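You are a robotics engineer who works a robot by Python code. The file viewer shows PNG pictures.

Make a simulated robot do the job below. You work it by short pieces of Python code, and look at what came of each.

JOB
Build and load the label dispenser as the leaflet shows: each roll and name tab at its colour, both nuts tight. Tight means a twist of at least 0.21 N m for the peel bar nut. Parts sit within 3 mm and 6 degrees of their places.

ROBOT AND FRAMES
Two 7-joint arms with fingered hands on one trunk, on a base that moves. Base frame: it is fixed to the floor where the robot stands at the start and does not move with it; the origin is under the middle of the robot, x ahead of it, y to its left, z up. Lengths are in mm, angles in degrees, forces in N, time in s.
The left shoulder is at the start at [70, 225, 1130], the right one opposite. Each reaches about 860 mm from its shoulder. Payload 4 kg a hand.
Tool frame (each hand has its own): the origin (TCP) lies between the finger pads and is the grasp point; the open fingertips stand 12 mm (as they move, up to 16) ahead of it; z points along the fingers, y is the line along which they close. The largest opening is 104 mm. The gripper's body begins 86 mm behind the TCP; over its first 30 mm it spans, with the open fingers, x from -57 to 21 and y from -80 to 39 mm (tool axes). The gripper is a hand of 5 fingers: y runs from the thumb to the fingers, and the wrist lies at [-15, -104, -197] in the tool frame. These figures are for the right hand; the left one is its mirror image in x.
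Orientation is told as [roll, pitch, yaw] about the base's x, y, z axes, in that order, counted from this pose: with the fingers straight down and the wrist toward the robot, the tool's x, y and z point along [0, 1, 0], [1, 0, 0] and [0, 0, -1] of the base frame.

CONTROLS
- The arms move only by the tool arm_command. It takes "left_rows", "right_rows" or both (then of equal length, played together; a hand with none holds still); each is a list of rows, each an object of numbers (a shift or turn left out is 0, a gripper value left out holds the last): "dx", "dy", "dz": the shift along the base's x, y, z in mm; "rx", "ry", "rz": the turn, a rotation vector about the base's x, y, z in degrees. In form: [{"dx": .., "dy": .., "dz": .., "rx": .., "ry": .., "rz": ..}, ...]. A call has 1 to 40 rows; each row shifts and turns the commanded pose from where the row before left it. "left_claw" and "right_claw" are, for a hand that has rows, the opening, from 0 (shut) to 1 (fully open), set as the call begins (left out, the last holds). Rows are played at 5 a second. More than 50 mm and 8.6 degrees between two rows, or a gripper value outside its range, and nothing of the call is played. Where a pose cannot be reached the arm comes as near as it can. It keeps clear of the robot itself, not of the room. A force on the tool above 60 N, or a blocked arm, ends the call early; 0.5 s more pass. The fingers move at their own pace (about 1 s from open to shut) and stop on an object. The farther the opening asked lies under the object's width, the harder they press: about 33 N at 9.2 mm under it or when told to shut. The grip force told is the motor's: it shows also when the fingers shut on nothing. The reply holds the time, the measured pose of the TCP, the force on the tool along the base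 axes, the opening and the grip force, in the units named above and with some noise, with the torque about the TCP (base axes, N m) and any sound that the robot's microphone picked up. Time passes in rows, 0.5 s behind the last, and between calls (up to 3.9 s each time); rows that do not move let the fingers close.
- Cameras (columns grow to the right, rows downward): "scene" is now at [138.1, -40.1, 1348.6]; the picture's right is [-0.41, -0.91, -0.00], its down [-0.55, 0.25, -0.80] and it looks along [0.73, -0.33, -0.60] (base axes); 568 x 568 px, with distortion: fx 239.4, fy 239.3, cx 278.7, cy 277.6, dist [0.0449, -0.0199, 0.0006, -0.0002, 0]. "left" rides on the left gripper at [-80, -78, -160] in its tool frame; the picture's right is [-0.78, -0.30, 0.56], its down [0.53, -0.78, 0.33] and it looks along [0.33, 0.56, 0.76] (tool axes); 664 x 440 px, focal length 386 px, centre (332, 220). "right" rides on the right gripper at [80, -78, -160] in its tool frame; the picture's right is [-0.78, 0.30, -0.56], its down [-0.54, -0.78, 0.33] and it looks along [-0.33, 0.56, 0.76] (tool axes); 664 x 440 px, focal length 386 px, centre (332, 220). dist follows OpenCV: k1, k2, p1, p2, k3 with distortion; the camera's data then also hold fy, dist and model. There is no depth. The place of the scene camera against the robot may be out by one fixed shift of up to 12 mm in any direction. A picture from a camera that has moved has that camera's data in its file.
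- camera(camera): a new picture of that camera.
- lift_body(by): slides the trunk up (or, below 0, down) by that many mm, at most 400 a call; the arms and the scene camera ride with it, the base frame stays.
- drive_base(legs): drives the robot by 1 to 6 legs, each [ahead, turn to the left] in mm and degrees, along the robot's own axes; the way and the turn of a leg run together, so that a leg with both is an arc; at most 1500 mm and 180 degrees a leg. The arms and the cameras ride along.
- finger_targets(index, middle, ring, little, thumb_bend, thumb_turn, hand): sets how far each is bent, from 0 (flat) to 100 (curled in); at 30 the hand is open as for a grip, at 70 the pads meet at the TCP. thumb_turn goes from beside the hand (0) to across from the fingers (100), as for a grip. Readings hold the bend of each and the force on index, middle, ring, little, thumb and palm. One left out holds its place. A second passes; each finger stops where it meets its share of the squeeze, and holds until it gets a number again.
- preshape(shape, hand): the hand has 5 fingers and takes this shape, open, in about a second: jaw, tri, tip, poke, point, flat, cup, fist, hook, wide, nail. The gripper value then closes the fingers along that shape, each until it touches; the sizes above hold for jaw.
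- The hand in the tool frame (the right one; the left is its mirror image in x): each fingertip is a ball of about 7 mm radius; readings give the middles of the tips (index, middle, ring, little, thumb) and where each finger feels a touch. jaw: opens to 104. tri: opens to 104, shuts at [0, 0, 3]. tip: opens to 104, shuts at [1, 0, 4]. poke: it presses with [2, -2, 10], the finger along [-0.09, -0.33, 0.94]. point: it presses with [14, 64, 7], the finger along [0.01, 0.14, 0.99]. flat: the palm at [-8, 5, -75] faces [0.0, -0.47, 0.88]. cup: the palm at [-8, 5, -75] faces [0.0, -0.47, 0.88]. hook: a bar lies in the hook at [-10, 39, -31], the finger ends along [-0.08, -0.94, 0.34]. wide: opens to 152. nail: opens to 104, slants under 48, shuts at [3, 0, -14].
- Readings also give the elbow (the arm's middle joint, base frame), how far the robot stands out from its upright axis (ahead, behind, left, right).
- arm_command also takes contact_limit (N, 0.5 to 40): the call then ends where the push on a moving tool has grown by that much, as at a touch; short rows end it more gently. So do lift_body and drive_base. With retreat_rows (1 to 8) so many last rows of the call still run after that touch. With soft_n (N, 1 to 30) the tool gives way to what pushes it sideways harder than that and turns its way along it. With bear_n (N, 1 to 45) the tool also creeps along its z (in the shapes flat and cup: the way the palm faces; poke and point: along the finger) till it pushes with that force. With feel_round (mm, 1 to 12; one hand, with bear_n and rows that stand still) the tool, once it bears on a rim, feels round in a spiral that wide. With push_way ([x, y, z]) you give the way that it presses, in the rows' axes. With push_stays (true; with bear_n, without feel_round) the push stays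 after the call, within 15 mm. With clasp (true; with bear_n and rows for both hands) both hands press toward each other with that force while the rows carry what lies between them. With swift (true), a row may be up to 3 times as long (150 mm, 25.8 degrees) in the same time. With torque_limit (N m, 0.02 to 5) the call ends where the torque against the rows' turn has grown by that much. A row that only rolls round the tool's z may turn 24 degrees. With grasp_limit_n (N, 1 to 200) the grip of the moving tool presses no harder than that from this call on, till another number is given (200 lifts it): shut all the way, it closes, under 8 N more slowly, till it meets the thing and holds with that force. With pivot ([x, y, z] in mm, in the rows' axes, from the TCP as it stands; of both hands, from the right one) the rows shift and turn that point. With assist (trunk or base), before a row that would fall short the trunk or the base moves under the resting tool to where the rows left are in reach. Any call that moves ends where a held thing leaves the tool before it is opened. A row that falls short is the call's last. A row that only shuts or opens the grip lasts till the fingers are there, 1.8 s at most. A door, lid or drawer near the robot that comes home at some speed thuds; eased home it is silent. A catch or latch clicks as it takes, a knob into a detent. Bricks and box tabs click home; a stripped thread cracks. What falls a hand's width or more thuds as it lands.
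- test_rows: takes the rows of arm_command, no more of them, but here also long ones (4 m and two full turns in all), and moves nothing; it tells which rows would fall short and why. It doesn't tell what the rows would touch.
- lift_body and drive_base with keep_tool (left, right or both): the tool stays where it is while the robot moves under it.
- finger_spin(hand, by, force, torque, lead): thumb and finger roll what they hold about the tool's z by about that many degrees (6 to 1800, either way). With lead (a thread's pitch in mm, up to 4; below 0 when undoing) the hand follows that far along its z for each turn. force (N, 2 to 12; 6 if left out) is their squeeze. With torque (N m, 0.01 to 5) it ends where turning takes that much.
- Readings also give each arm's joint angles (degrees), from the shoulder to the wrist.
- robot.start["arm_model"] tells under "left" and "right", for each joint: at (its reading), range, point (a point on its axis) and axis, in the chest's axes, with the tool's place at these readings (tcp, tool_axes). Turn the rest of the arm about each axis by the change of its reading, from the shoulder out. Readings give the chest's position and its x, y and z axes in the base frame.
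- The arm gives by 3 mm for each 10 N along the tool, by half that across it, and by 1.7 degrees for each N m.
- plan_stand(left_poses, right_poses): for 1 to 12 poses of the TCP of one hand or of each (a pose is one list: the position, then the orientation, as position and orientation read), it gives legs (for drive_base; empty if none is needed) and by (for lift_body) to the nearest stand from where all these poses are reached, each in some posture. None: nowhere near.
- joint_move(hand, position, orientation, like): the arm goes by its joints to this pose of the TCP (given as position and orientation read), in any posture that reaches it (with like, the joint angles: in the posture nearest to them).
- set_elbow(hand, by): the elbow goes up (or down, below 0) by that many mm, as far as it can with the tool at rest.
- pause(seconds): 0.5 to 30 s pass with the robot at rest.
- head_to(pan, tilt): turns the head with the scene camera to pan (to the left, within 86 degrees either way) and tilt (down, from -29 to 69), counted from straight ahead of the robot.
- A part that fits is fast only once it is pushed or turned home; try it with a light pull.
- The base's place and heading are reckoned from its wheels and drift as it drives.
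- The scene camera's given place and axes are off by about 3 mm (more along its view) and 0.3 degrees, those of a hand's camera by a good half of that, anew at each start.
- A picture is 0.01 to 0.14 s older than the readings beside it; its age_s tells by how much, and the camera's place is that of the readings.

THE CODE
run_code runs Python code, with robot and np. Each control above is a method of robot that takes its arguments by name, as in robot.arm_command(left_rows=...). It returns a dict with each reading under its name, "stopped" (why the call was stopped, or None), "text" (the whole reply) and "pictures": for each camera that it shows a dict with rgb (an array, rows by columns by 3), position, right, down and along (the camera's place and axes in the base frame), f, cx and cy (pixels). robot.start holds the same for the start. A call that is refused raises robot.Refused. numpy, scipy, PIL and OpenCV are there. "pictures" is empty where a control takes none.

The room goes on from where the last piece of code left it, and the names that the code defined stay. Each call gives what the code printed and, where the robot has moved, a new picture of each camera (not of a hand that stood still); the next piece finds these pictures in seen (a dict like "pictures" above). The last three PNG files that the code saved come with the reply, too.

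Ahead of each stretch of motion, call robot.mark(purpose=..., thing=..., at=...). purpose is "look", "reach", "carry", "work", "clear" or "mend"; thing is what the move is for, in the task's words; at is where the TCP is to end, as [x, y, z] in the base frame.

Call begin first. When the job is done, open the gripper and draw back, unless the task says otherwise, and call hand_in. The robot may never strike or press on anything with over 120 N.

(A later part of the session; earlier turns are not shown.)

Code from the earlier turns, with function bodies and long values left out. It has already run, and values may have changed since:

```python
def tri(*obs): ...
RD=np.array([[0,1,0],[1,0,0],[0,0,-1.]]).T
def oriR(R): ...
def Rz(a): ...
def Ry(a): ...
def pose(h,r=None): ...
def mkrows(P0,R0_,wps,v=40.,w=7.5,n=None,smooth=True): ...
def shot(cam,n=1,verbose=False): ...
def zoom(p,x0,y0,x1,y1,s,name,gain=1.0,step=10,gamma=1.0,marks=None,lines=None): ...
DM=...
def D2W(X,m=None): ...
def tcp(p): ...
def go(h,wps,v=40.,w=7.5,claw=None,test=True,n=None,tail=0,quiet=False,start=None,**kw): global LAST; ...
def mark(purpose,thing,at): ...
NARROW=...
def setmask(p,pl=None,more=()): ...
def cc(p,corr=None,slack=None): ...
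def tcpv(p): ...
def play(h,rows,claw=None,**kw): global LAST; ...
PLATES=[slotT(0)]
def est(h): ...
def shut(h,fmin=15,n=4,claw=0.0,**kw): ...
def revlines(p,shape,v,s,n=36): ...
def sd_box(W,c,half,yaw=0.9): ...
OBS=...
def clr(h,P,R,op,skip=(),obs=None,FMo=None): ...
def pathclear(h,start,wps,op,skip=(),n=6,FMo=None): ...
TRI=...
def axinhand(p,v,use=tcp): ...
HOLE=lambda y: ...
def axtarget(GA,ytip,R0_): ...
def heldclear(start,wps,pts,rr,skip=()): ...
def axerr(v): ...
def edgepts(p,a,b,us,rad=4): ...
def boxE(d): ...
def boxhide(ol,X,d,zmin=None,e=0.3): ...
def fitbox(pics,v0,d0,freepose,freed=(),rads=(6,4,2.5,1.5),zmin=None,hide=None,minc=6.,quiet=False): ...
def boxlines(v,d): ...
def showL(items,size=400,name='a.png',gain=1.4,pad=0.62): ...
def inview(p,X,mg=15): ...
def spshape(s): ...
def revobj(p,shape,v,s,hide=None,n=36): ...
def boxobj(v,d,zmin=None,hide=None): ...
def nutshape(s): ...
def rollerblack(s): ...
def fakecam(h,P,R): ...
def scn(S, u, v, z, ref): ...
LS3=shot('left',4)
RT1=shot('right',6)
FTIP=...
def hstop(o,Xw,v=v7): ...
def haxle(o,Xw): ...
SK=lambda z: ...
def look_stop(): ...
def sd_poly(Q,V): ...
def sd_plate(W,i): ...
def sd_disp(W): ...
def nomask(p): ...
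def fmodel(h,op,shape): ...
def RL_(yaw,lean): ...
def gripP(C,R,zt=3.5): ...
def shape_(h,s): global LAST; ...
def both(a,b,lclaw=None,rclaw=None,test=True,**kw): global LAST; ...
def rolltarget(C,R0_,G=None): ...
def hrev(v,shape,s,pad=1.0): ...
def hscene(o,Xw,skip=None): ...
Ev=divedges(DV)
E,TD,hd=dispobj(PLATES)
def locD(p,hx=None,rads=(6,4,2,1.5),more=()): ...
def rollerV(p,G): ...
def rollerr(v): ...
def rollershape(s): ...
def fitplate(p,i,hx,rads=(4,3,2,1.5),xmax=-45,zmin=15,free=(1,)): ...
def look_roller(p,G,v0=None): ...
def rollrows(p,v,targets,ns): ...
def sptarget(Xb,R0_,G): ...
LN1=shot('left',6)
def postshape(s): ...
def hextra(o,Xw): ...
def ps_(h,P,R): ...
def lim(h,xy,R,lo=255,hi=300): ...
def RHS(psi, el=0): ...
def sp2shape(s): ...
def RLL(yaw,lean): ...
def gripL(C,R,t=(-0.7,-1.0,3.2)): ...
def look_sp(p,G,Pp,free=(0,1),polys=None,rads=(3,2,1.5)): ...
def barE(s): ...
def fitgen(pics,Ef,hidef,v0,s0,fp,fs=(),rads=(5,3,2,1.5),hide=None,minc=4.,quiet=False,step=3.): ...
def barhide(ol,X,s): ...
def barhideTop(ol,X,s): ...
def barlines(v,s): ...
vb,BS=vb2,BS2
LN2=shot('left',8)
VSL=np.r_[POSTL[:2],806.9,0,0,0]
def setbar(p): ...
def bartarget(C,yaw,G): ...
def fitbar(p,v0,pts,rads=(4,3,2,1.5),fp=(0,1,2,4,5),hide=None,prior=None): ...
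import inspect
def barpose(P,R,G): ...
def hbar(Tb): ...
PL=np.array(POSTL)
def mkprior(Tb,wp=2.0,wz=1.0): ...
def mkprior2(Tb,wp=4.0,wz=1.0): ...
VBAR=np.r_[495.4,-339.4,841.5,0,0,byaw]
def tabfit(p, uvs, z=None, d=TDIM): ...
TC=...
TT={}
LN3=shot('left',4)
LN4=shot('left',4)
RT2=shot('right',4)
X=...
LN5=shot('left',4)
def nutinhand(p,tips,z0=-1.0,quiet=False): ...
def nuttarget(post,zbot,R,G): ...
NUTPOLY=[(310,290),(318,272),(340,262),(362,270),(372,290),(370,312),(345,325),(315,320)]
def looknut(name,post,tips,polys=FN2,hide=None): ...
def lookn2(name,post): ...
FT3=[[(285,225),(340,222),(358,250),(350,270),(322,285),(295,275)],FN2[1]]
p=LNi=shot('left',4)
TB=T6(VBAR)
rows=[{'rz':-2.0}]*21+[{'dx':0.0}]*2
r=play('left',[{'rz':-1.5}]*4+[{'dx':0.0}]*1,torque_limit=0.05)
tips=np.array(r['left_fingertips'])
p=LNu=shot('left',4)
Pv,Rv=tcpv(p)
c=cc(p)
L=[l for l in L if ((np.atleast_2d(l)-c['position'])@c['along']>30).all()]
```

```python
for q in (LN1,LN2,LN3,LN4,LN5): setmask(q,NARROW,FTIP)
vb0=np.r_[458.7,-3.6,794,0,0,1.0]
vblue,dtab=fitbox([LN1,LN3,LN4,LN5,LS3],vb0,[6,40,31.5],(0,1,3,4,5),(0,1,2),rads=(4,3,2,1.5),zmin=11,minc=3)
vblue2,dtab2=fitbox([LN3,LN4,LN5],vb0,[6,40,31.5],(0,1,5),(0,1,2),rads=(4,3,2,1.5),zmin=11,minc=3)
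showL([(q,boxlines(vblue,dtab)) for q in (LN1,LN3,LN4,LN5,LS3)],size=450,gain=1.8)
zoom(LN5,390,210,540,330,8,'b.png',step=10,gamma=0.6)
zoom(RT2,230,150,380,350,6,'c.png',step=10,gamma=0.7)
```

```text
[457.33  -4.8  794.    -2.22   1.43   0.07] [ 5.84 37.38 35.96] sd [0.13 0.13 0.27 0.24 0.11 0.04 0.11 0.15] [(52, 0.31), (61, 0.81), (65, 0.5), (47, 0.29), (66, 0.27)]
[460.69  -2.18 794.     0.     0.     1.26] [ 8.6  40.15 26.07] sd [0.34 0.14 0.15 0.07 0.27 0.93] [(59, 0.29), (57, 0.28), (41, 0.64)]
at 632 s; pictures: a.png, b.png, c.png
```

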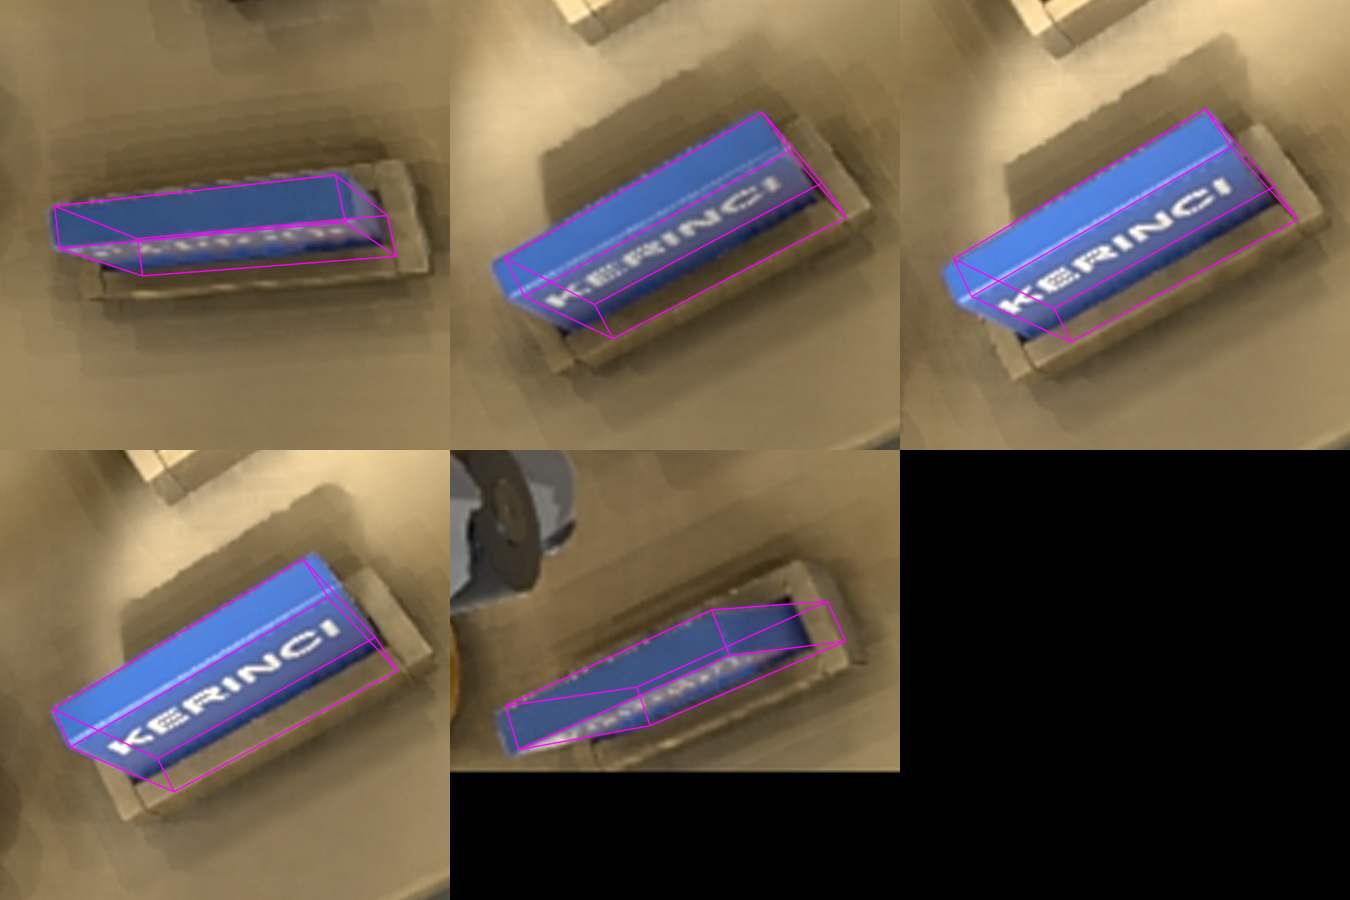

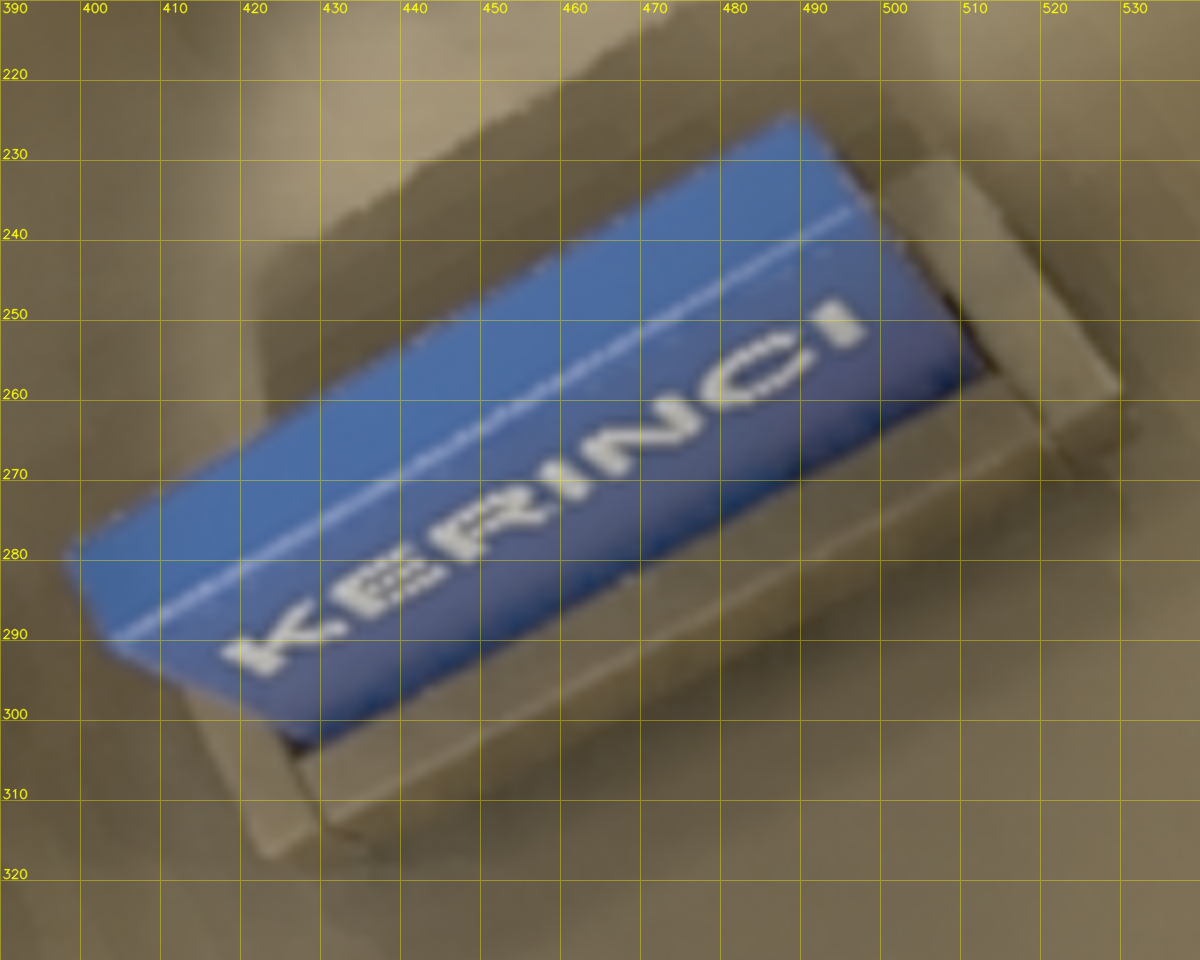

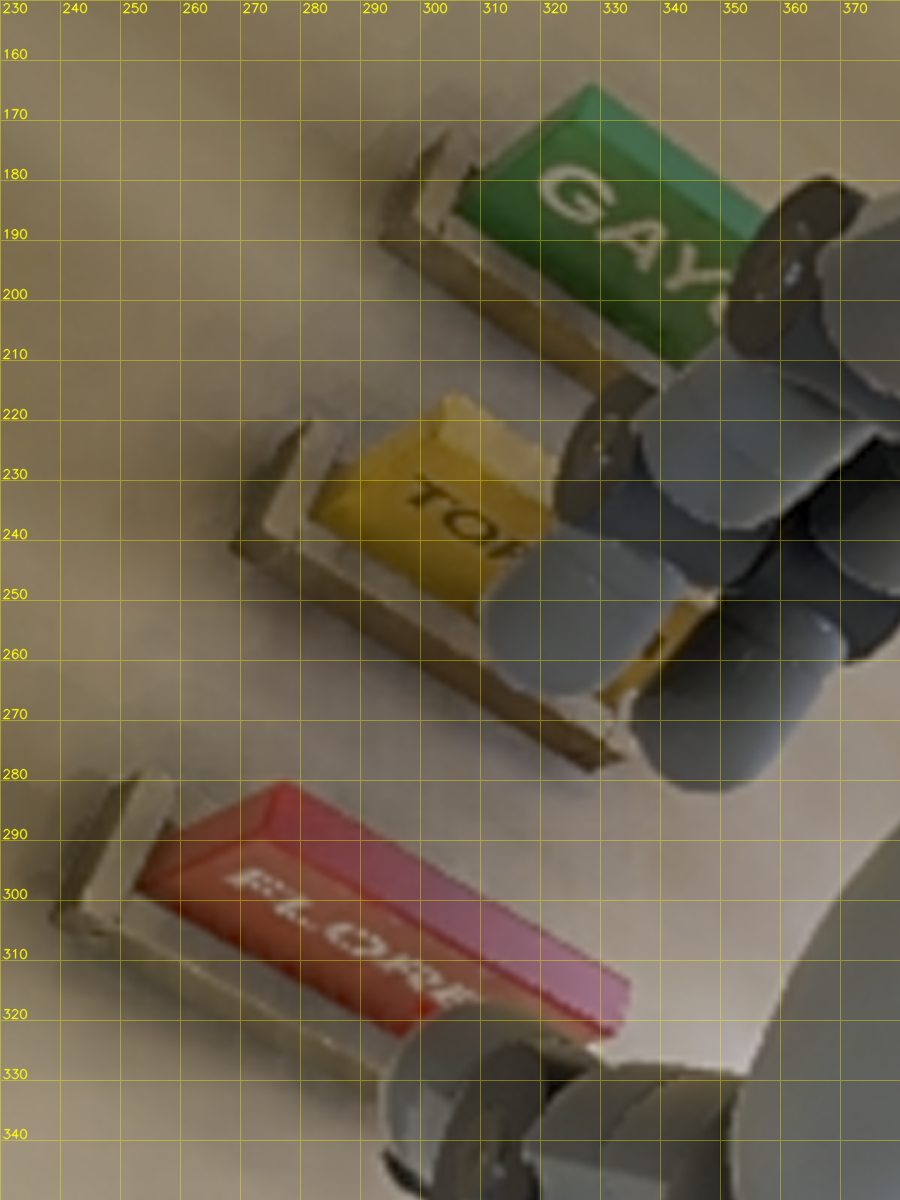

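```python
cR2=[(277.5,280),(335.3,314),(332.3,323.3),(273.3,289.7)]
tabfit(RT2,cR2); tabfit(LN5,[(397.5,279.2),(489.7,223.3),(497.3,235.7),(403.3,291.3)])
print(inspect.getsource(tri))
X=np.array([tri([(cc(RT1),*a),(cc(RT2),*b)])[0] if isinstance(tri([(cc(RT1),*a),(cc(RT2),*b)]),tuple) else tri([(cc(RT1),*a),(cc(RT2),*b)]) for a,b in zip(TC['red'],cR2)]); print(X,X.mean(0),np.linalg.norm(X[0]-X[1]),np.linalg.norm(X[1]-X[2]))
print(tri([(cc(RT1),*TC['green'][0]),(cc(RT2),328.5,163.7)]),tri([(cc(RT1),*TC['yellow'][0]),(cc(RT2),305.3,215.3)]))
zoom(LNi,290,0,440,95,9,'a.png',step=10,gamma=0.7)
```

```text
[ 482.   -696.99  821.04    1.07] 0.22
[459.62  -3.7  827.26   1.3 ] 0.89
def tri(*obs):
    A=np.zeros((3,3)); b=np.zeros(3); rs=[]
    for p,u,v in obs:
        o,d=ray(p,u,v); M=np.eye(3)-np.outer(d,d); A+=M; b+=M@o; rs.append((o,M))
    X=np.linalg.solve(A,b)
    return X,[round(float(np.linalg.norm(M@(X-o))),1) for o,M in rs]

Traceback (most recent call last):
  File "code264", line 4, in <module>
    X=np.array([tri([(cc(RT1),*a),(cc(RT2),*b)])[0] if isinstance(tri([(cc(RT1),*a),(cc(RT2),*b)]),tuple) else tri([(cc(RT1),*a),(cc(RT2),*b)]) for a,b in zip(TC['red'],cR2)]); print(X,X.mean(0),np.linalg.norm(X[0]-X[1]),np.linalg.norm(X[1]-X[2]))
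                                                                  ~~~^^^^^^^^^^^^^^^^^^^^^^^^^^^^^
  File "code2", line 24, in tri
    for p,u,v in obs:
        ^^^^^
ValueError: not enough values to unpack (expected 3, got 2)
at 632 s; pictures: none, as the robot has not moved
```

```python
O=[tri((cc(RT1),*a),(cc(RT2),*b)) for a,b in zip(TC['red'],cR2)]; X=np.array([o[0] for o in O]); print(X,[o[1] for o in O],X.mean(0),np.linalg.norm(X[0]-X[1]),np.linalg.norm(X[1]-X[2]))
print(tri((cc(RT1),*TC['green'][0]),(cc(RT2),328.5,163.7)),tri((cc(RT1),*TC['yellow'][0]),(cc(RT2),305.3,215.3)))
print(tcp(RT2)[0],pose('right')[0])
zoom(cc(LNi),290,0,440,95,9,'a.png',step=10,gamma=0.7,lines=sum([boxlines(np.r_[TT[k][:2],792.5,0,0,1],[6,40,32]) for k in ('red','yellow','green')],[]))
```

```text
[[ 481.98 -674.36  827.75]
 [ 483.07 -713.86  826.35]
 [ 477.34 -714.06  826.41]
 [ 476.41 -674.8   827.11]] [[0.5, 0.5], [0.3, 0.3], [0.1, 0.1], [0.4, 0.4]] [ 479.7  -694.27  826.91] 39.53567040480861 5.736375194541219
(array([ 569.92, -673.11,  826.5 ]), [0.7, 0.7]) (array([ 526.31, -673.68,  826.35]), [0.6, 0.6])
[ 481.81 -694.55  846.01] [ 481.7 -692.2  848. ]
at 632 s; pictures: a.png
```

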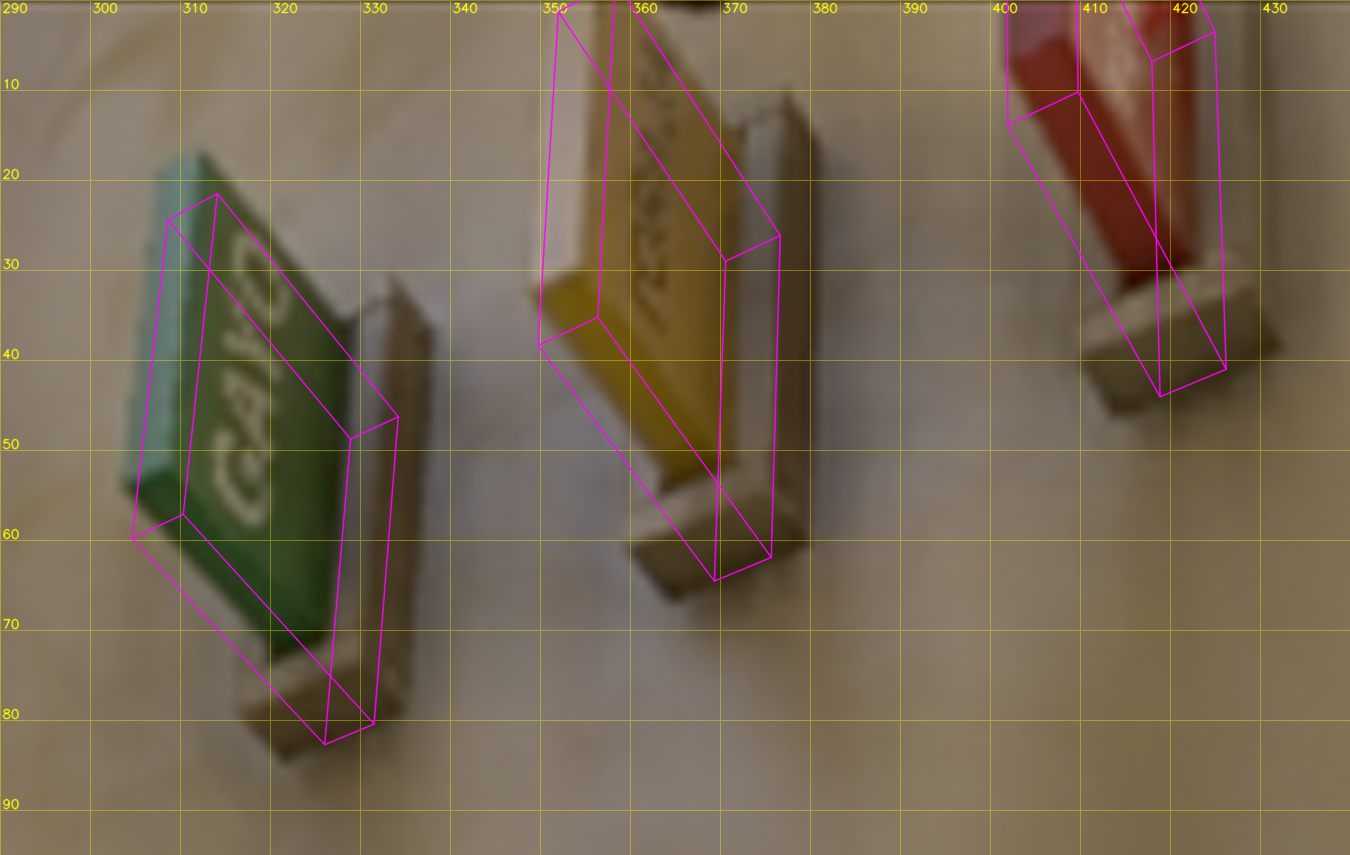

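```python
TT={'red':np.array([479.7,-694.3,826.7,1.0]),'yellow':np.array([523.7,-693.6,826.6,0.9]),'green':np.array([567.3,-692.8,826.5,0.8]),'blue':np.array([458.6,-3.7,827.5,1.1])}
for k in TT: OBS['t'+k]=(lambda c:(lambda W:sd_box(W,(c[0],c[1],810),(3,20,17))))(TT[k].copy())
OBS['bar']=lambda W:sd_box(W,(495.4,-339.4,838.3),(11.1,142,4.0))
SLY={'yellow':78.2,'green':26.07,'red':-26.07,'blue':-78.2}
print(np.round(fmodel('right',2,'tri')[[0,1,2,3,4,5,6,7,24,23,22,21,20]],1), len(fmodel('right',2,'tri')))
R=RL_(0.9,0)
for depth in (5,7):
  for zb in (0,3,6):
    C=D2W([-123.3,SLY['red'],zb+34-depth]); 
    print(depth,zb,[clr('right',gripP(C,R,3.6)+[1.0,0,0],R,op,FMo=fmodel('right',op,'tri'),skip=('base',)) for op in (1,10,14)])
print(E.shape, [k for k in DM])
print(DM)
```

```text
[[  8.5   8.5   4.    7.5]
 [  8.5  17.4  -7.    8. ]
 [  9.4  25.4 -17.    8. ]
 [ 10.2  33.4 -27.    9. ]
 [ 11.1  32.7 -47.5   9. ]
 [ 12.   32.  -68.   11. ]
 [ -8.5   8.5   4.    7.5]
 [ -8.5  17.4  -7.    8. ]
 [  0.   -9.5   3.    8. ]
 [-43.   23.  -75.   11. ]
 [-41.5  15.  -60.5   9. ]
 [-40.    7.  -46.    9. ]
 [-38.5  -1.5 -46.    8. ]] 38
5 0 [(-3.4, 'bar', 7), (-3.8, 'bar', 1), (-3.8, 'bar', 1)]
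5 3 [(-0.6, 'bar', 7), (-1.1, 'bar', 6), (-3.1, 'bar', 6)]
5 6 [(2.4, 'bar', 7), (-1.1, 'bar', 6), (-3.1, 'bar', 6)]
7 0 [(-5.1, 'bar', 7), (-5.8, 'bar', 1), (-5.8, 'bar', 1)]
7 3 [(-2.5, 'bar', 7), (-2.8, 'bar', 1), (-3.1, 'bar', 6)]
7 6 [(0.4, 'bar', 7), (-1.1, 'bar', 6), (-3.1, 'bar', 6)]
(228, 2, 3) ['x', 'y', 'z', 'yaw', 'pitch', 'gap', 'rx', 'rw', 'rh', 'endw', 'f0', 'f1', 'b0', 'b1', 'rl', 'rdh', 'bx0', 'bx1', 'by0', 'by1', 'tx', 'tw', 'tl', 'th', 'tiw', 'til', 'sx', 'sy', 'sw', 'sl', 'sh', 'siw', 'sil']
{'x': 587.6531239971278, 'y': -338.19485961292963, 'z': 806.8616912568086, 'yaw': 0.9143701236206239, 'pitch': 52.144474427620956, 'gap': 7.277628697974097, 'rx': 28.104265489933038, 'rw': 11.879218683750025, 'rh': 21.504384197812772, 'endw': 5.984430458603263, 'f0': -80.34016253674449, 'f1': -74.85662831403516, 'b0': 50.532078778032236, 'b1': 55.72413848743937, 'rl': 114.35622052570349, 'rdh': 9.904734019364572, 'bx0': -135.41746184372045, 'bx1': 60.64021013730909, 'by0': -165.7016107219114, 'by1': 150.14588750107552, 'tx': -123.33643337577033, 'tw': 13.93631768672114, 'tl': 48.01115808787397, 'th': 9.0469043476707, 'tiw': 6.953564516582573, 'til': 41.168619183790064, 'sx': 0.7177476584642247, 'sy': -141.29166363179567, 'sw': 37.0861236279636, 'sl': 23.235057764547868, 'sh': 12.226234698207811, 'siw': 29.188428733488514, 'sil': 15.057866803274214}
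at 632 s; pictures: none, as the robot has not moved
```

```python
def RTAB(yaw,pitch=5.): return Rz(yaw)@Ry(-pitch)@RD
def gripT(k,R,depth=5.5,c=None):
    c=TT[k] if c is None else c
    return np.array([c[0],c[1],c[2]-depth])-R@np.array([0,-0.8,3.6])
Pv,Rv=tcpv(LNu)
mark('clear','brass nut B on the left post',Pv+[0,0,26])
wl1=[(Pv+[0.3,-0.6,0.3],RLL(30,0)),(Pv+[0.5,-1.5,5],RLL(31,0)),(Pv+[-1,1,27],RLL(30,0))]
rows=mkrows(Pv,Rv,wl1,v=[0.4,5,11]); print(len(rows))
r=play('left',rows,claw=0.42)
LNv=shot('left',4)
Pl,Rl=est('left'); Pr,Rr=tcp(RT2)
Rb=RTAB(1.1); Pb=gripT('blue',Rb); Rr1=RTAB(1.0); Pq=gripT('red',Rr1); print(Pb,Pq)
wl=[(np.array([478,-150,880.]),RTAB(20,2)),(np.array([461,-35,862.]),Rb),(Pb+[0,0,22],Rb)]
wr=[(Pq+[0,0,12],Rr1),(Pq+[0,0,3],Rr1)]
print(pathclear('left',(Pl,Rl),wl,30,FMo=fmodel('left',30,'tri')),pathclear('right',(Pr,Rr),wr,25,FMo=fmodel('right',25,'tri')))
a=mkrows(Pl,Rl,wl,v=[28,36,14]); b=mkrows(Pr,Rr,wr,v=[3,3]); print(len(a),len(b))
mark('reach','red name tab (right hand); blue name tab (left hand)',Pq)
r=both(a,b,lclaw=0.25)
LT1=shot('left',4); RT3=shot('right',4)
zoom(RT3,220,200,380,370,7,'a.png',step=10,gamma=0.7); zoom(LT1,290,210,440,370,7,'b.png',step=10,gamma=0.6)
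```

```text
6
t=633.3 stopped=None base=[111.3, -342.1, 9.4] chest=[112.7, -344.6, 1280.1]
 left: P=[493.4, -210.4, 881.1] o=[-0.9, 0.1, 29.5] F=[-0.1, 0.0, -0.1] M=[0.0, 0.01, 0.02] w=42.7 gf=0.1 ff=[0.0, 0.0, 0.0, 0.1, 0.0, 0.0] q=[75.3, 22.2, -117.9, 122.1, 30.8, -94.9, 133.3]
[459.08  -3.69 825.66] [ 480.18 -694.29  824.86]
(14.5, 'nutL', 24, 0, np.float64(0.17)) (9.2, 'tred', 24, 1, np.float64(0.5))
10 7
t=636.0 stopped=None base=[111.3, -342.1, 9.4] chest=[112.7, -343.8, 1277.1]
 left: P=[459.0, -2.8, 846.6] o=[0.2, -4.7, 1.0] F=[-0.5, 0.5, 0.2] M=[0.01, -0.03, -0.02] w=25.0 gf=0.1 ff=[0.0, 0.0, 0.0, 0.0, 0.0, 0.1] q=[71.2, 72.2, -124.8, 124.8, -6.4, -45.3, 98.0]
 right: P=[480.3, -693.4, 829.3] o=[0.0, -5.1, 1.1] F=[0.4, -0.6, 0.2] M=[-0.02, 0.02, -0.02] w=25.6 gf=0.1 ff=[0.0, 0.0, 0.0, 0.0, 0.0, 0.1] q=[-44.7, 91.0, -22.0, 124.1, -27.4, -43.1, 119.5]
at 636 s; pictures: scene, right, left, a.png, b.png
```

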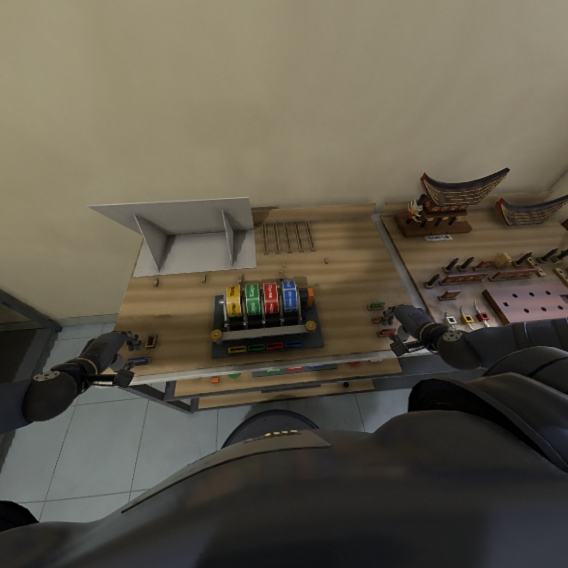

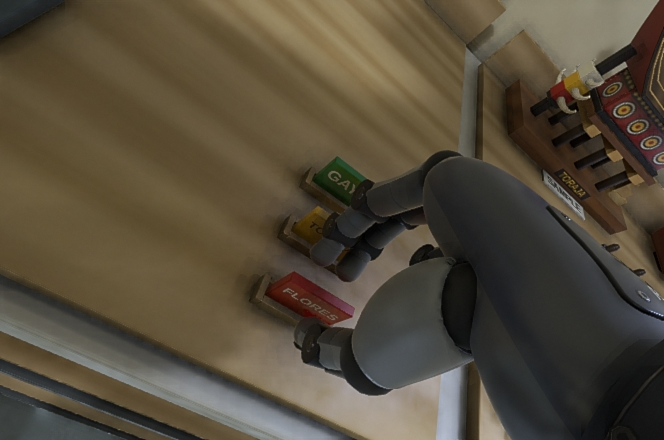

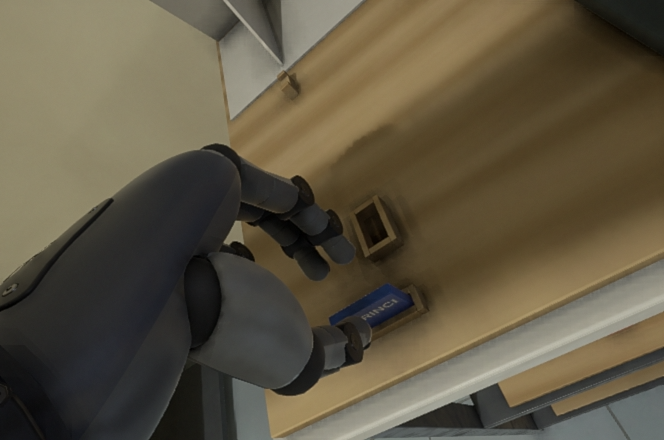

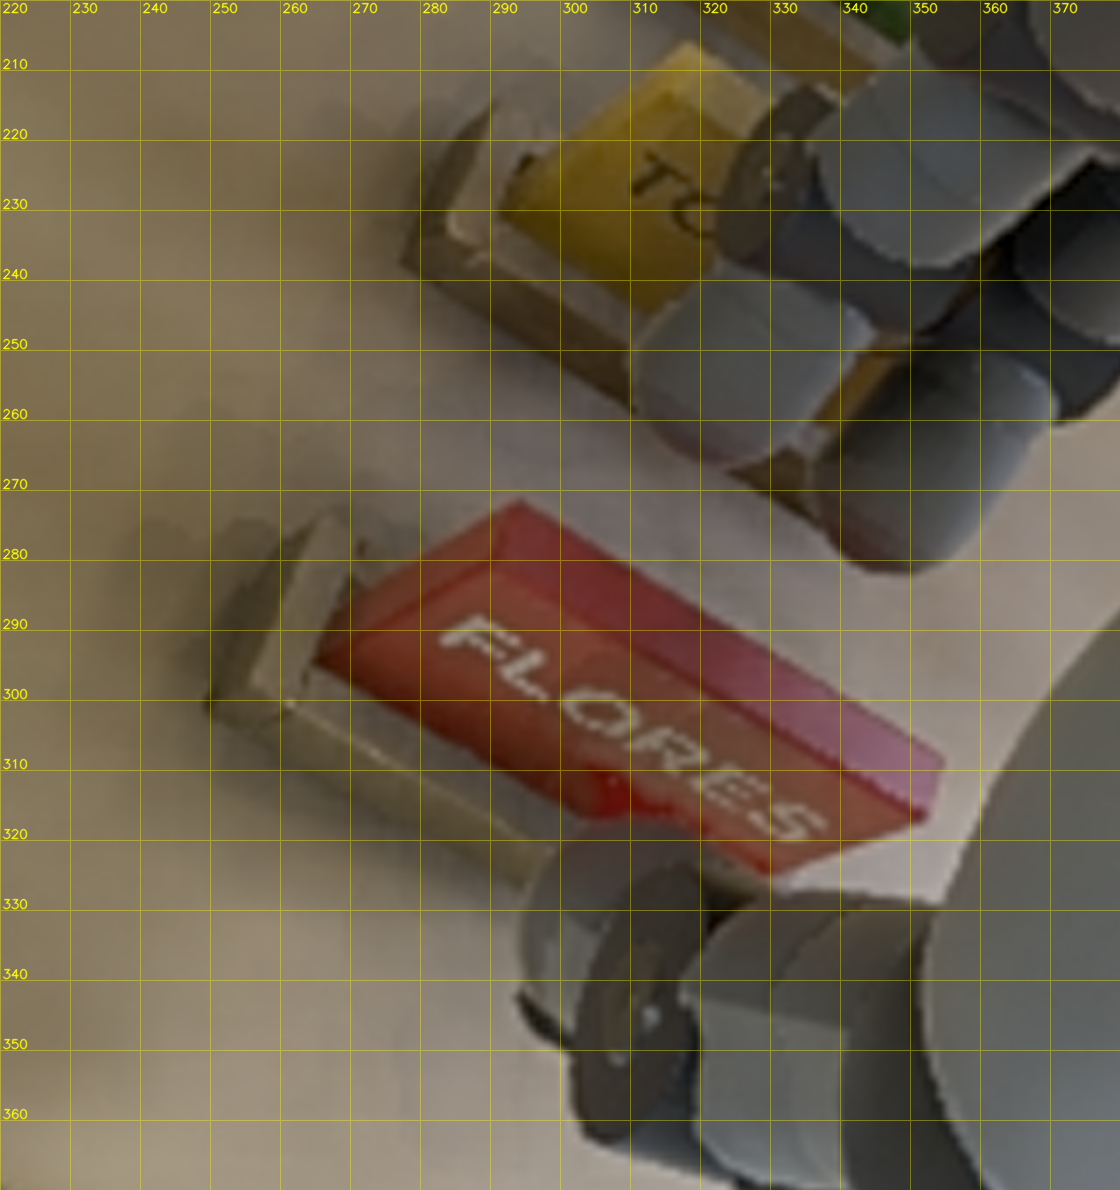

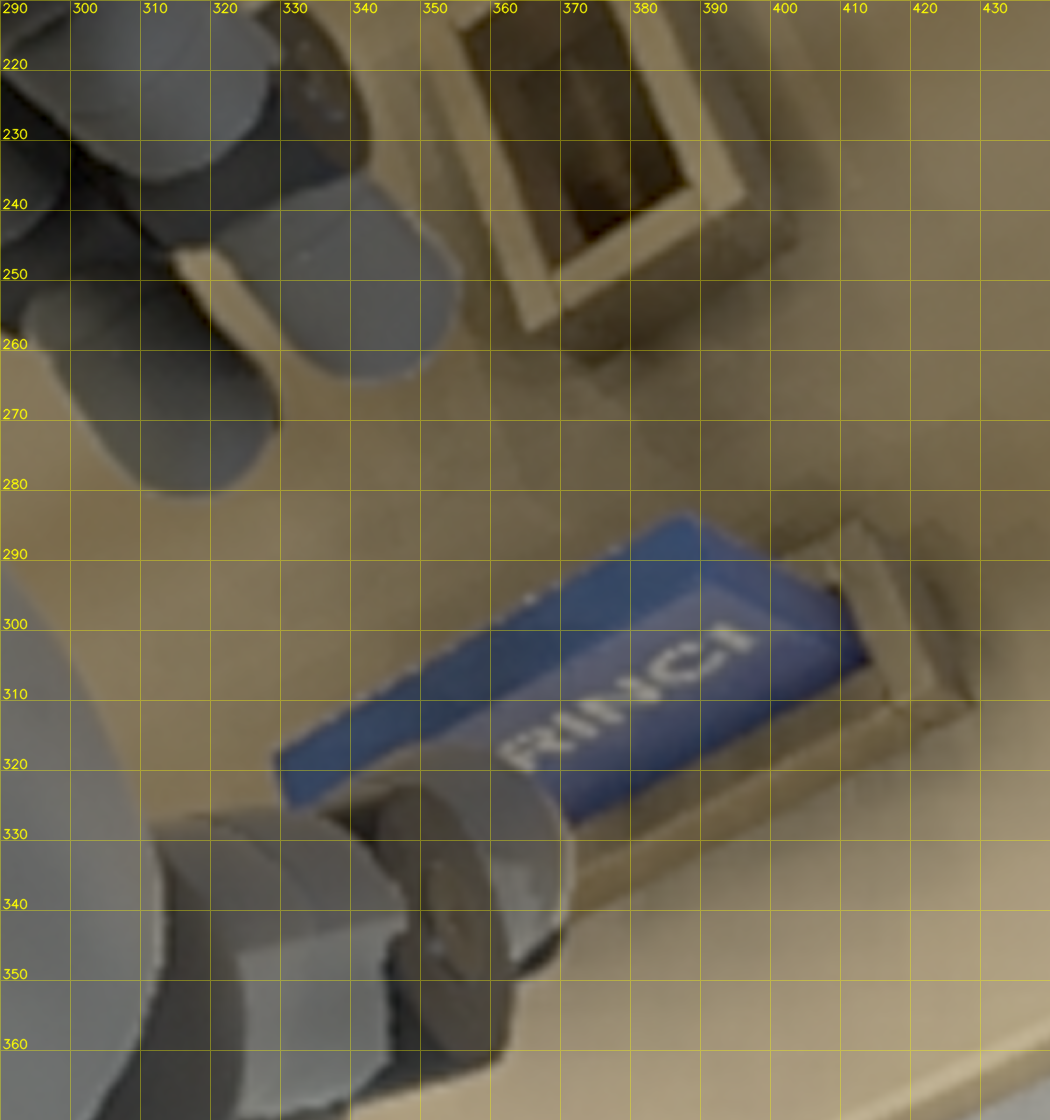

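```python
cR3=[(294.3,271.2),(355.3,308),(352.5,317.3),(290,280.5)]
TD2=np.array([5.9,39.7,34])
for z in (None,826.7):
    x=tabfit(RT3,cR3,z,TD2); P,R=tcp(RT3); print('  right to go',gripT('red',R,c=x)-P,oriR(R))
cL1=[(328.7,317.7),(387.7,282.7),(392,292.7),(331.5,326.5)]
for z in (None,827.5):
    x=tabfit(LT1,cL1,z,TD2); P,R=tcp(LT1); print('  left to go',gripT('blue',R,c=x)-P,oriR(R))
print(tcp(RT3)[0],tcp(LT1)[0])
```

```text
[ 480.77 -695.64  824.84    1.09] 0.42
  right to go [ 0.54 -1.24 -5.69] [ 0.01 -5.14  0.95]
[ 479.69 -694.73  826.7     1.25] 0.62
  right to go [-0.55 -0.33 -3.84] [ 0.01 -5.14  0.95]
[457.74  -1.42 826.4    0.92] 0.51
  left to go [ -0.37   0.72 -23.19] [ 0.36 -4.72  1.01]
[457.19  -1.94 827.5    0.85] 0.6
  left to go [ -0.92   0.21 -22.09] [ 0.36 -4.72  1.01]
[ 480.71 -694.39  828.69] [458.61  -2.16 847.74]
at 636 s; pictures: none, as the robot has not moved
```

```python
a=[{'dx':-0.4,'dy':0.2,'dz':-7.0},{'dx':-0.3,'dy':0.2,'dz':-7.0},{'dz':-5.0},{'dz':-3.6}]
b=[{'dx':0.0}]+[{'dy':-0.2,'dz':-1.5}]*3
r=both(a,b,contact_limit=3)
r=both([{'dx':0.0}]*5,[{'dx':0.0}]*5,lclaw=0.0,rclaw=0.0,grasp_limit_n=10)
print(r['left_fingertips'],r['right_fingertips'])
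LT2=shot('left',4); RT4=shot('right',4)
zoom(RT4,240,220,400,370,7,'a.png',step=10,gamma=0.7); zoom(LT2,270,220,430,370,7,'b.png',step=10,gamma=0.6)
```

```text
t=638.0 stopped=None base=[111.3, -342.1, 9.4] chest=[112.7, -343.7, 1277.1]
 left: P=[459.0, -1.1, 825.8] o=[0.2, -4.7, 1.0] F=[-0.4, -0.5, 0.0] M=[-0.01, 0.0, 0.06] w=25.0 gf=0.1 ff=[0.0, 0.0, 0.1, 0.1, 0.0, 0.1] q=[67.4, 69.8, -123.9, 121.3, -10.2, -44.8, 101.6]
 right: P=[480.2, -692.7, 824.3] o=[0.0, -5.1, 1.1] F=[-0.1, 0.0, -0.3] M=[0.01, 0.01, 0.0] w=25.6 gf=0.0 ff=[0.1, 0.0, 0.0, 0.1, 0.0, 0.0] q=[-44.4, 89.3, -21.8, 123.4, -27.3, -42.5, 117.9]
t=640.4 stopped=None base=[111.3, -342.1, 9.4] chest=[112.7, -343.7, 1277.1]
 left: P=[458.9, -1.5, 824.5] o=[0.2, -4.7, 0.9] F=[0.1, -0.2, -0.1] M=[0.0, 0.01, -0.02] w=1.4 gf=10.3 ff=[5.1, 4.5, 0.1, 0.0, 9.6, 0.0] q=[67.3, 69.9, -123.9, 121.3, -10.3, -44.8, 101.7]
 right: P=[480.3, -692.7, 824.3] o=[0.0, -5.1, 1.1] F=[-0.4, 0.7, 0.0] M=[0.04, 0.02, 0.02] w=2.1 gf=9.9 ff=[5.0, 4.8, 0.1, 0.0, 9.7, 0.1] q=[-44.4, 89.3, -21.8, 123.4, -27.3, -42.5, 117.9]
   left_mean force : [0.05, -0.08, 0.15]
   left_touch : [[-7.4, 4.4, 4.2], [9.0, 4.9, 3.1], None, None, [-1.3, -0.9, 2.9]]
   right_mean force : [-0.03, 0.0, -0.06]
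   right_touch : [[9.1, 3.5, 3.9], [-8.6, 2.1, 3.4], None, None, [0.5, -3.3, 2.7]]
[[-8.1, 8.9, 3.7], [9.2, 8.4, 4.4], [24.6, -6.1, -64.8], [37.1, -5.5, -70.3], [-0.1, -7.9, 3.9]] [[8.4, 6.6, 3.6], [-9.2, 6.9, 3.7], [-25.1, -6.3, -64.1], [-35.8, -6.0, -69.4], [0.6, -8.8, 2.1]]
at 640 s; pictures: scene, right, left, a.png, b.png
```

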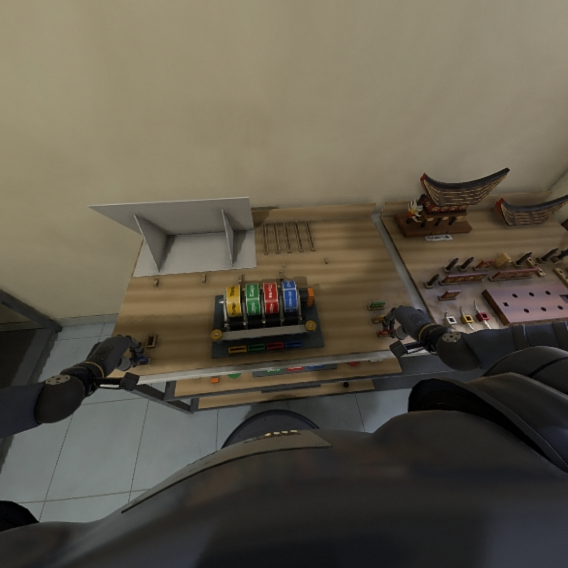

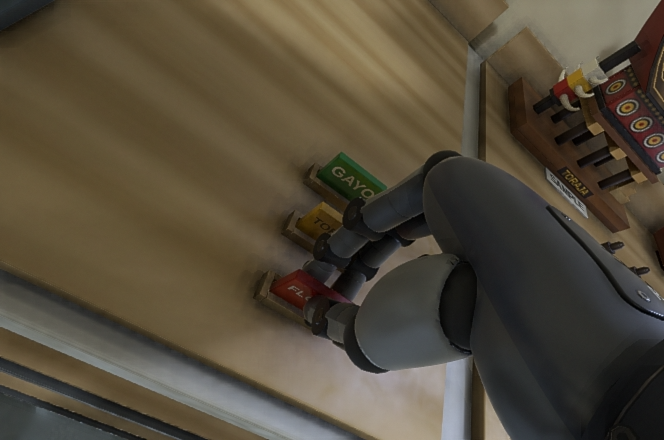

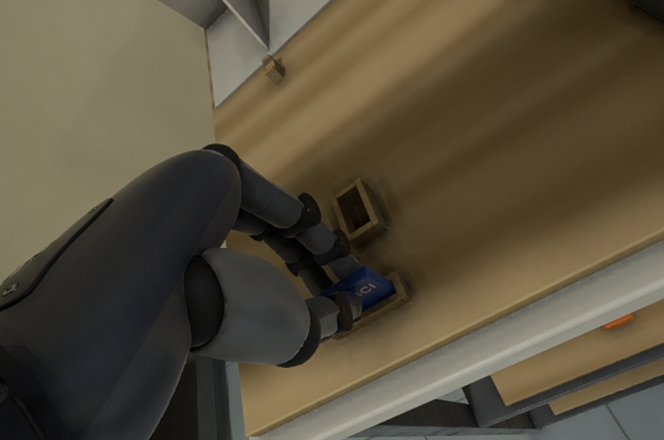

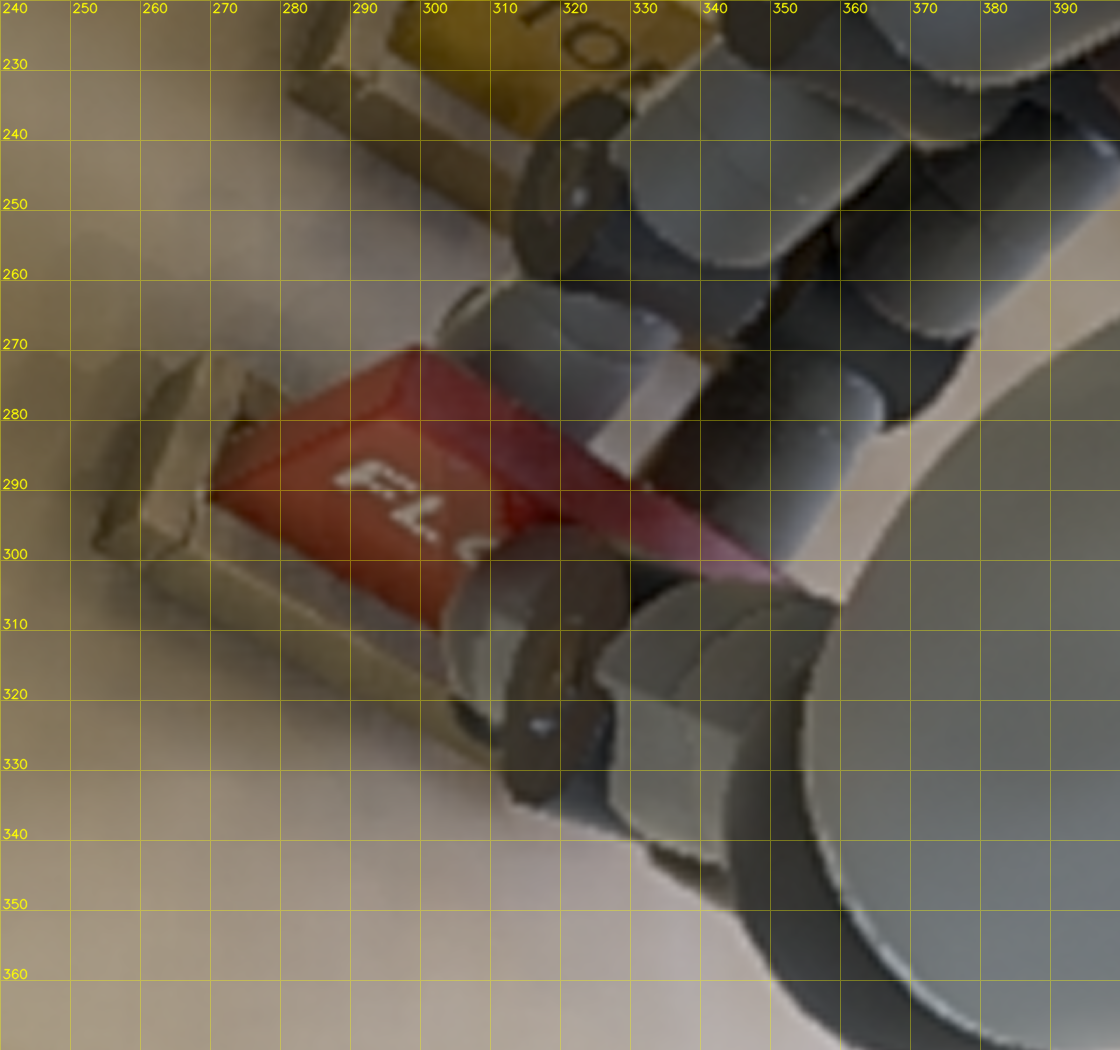

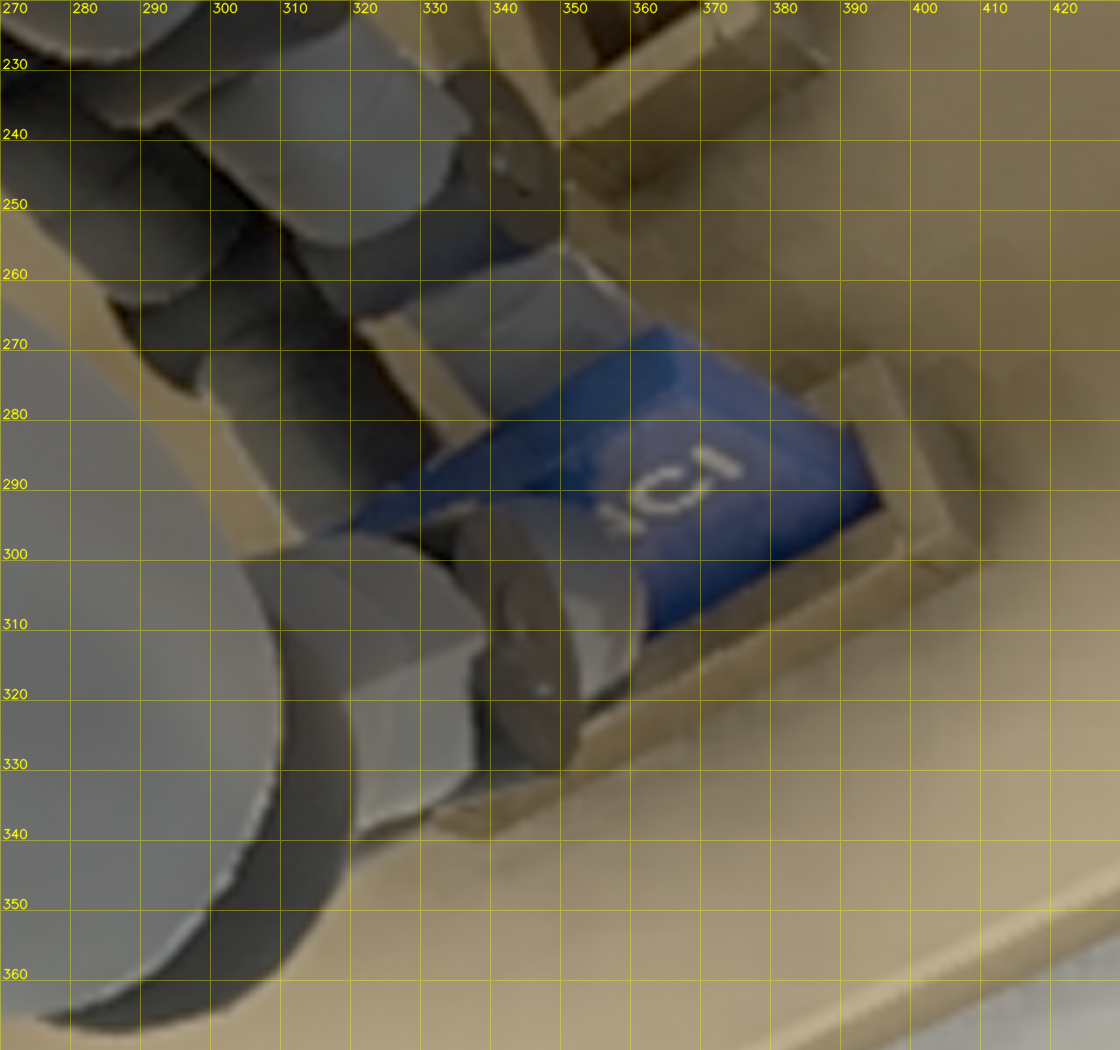

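```python
def slot(k,zb): return D2W([DM['tx'],SLY[k],zb])
Pr,Rr=est('right')
Rs=RTAB(DM['yaw'])
def tabtarget(k,zb,R=Rs,depth=5.5): return slot(k,zb+34-depth)-R@np.array([0,-0.8,3.6])
Ph=tabtarget('red',14); print(Ph)
wr=[(Pr+[0,0,13],Rr),(Pr+[-8,18,34],Rs),(np.array([456,-520,869.]),Rs),(np.array([458,-410,868.]),Rs),(Ph+[-1,-4,7],Rs),(Ph,Rs)]
print(pathclear('right',(Pr,Rr),wr,2,skip=('tred',),FMo=fmodel('right',2,'tri')))
mark('carry','red name tab to the red slot',Ph)
r=go('right',wr,v=[5,18,42,40,24,6],start=(Pr,Rr))
RT5=shot('right',4); print(np.array(r['right_fingertips'])[[0,1,4]])
zoom(RT5,230,230,380,370,8,'a.png',step=10,gamma=0.6)
```

```text
[ 465.23 -366.22  853.02]
(5.5, 'bar', 6, 5, np.float64(1.0))
t=644.0 stopped=None base=[111.3, -342.1, 9.4] chest=[112.8, -343.5, 1277.5]
 right: P=[465.4, -365.8, 852.7] o=[-0.1, -4.9, 1.0] F=[0.4, 0.0, -0.5] M=[0.01, -0.03, 0.02] w=1.6 gf=10.3 ff=[4.7, 4.7, 0.1, 0.0, 9.5, 0.0] q=[-4.6, 20.3, -52.1, 127.2, -28.4, -88.0, 59.9]
  true [ 464.99 -366.58  853.31] [-0.12 -4.91  0.89] err [-0.24 -0.36  0.29]
   left_touch [[-8.2, 3.9, 3.6], [9.2, 4.2, 3.1], None, None, [-1.0, -2.5, 4.6]]
   right_touch [[8.8, 3.5, 4.0], [-8.8, 2.5, 3.6], None, None, [0.7, -3.3, 2.6]]
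[[ 8.4  6.6  3.6]
 [-8.7  8.5  4.5]
 [ 0.6 -8.8  2.1]]
at 644 s; pictures: scene, right, a.png
```

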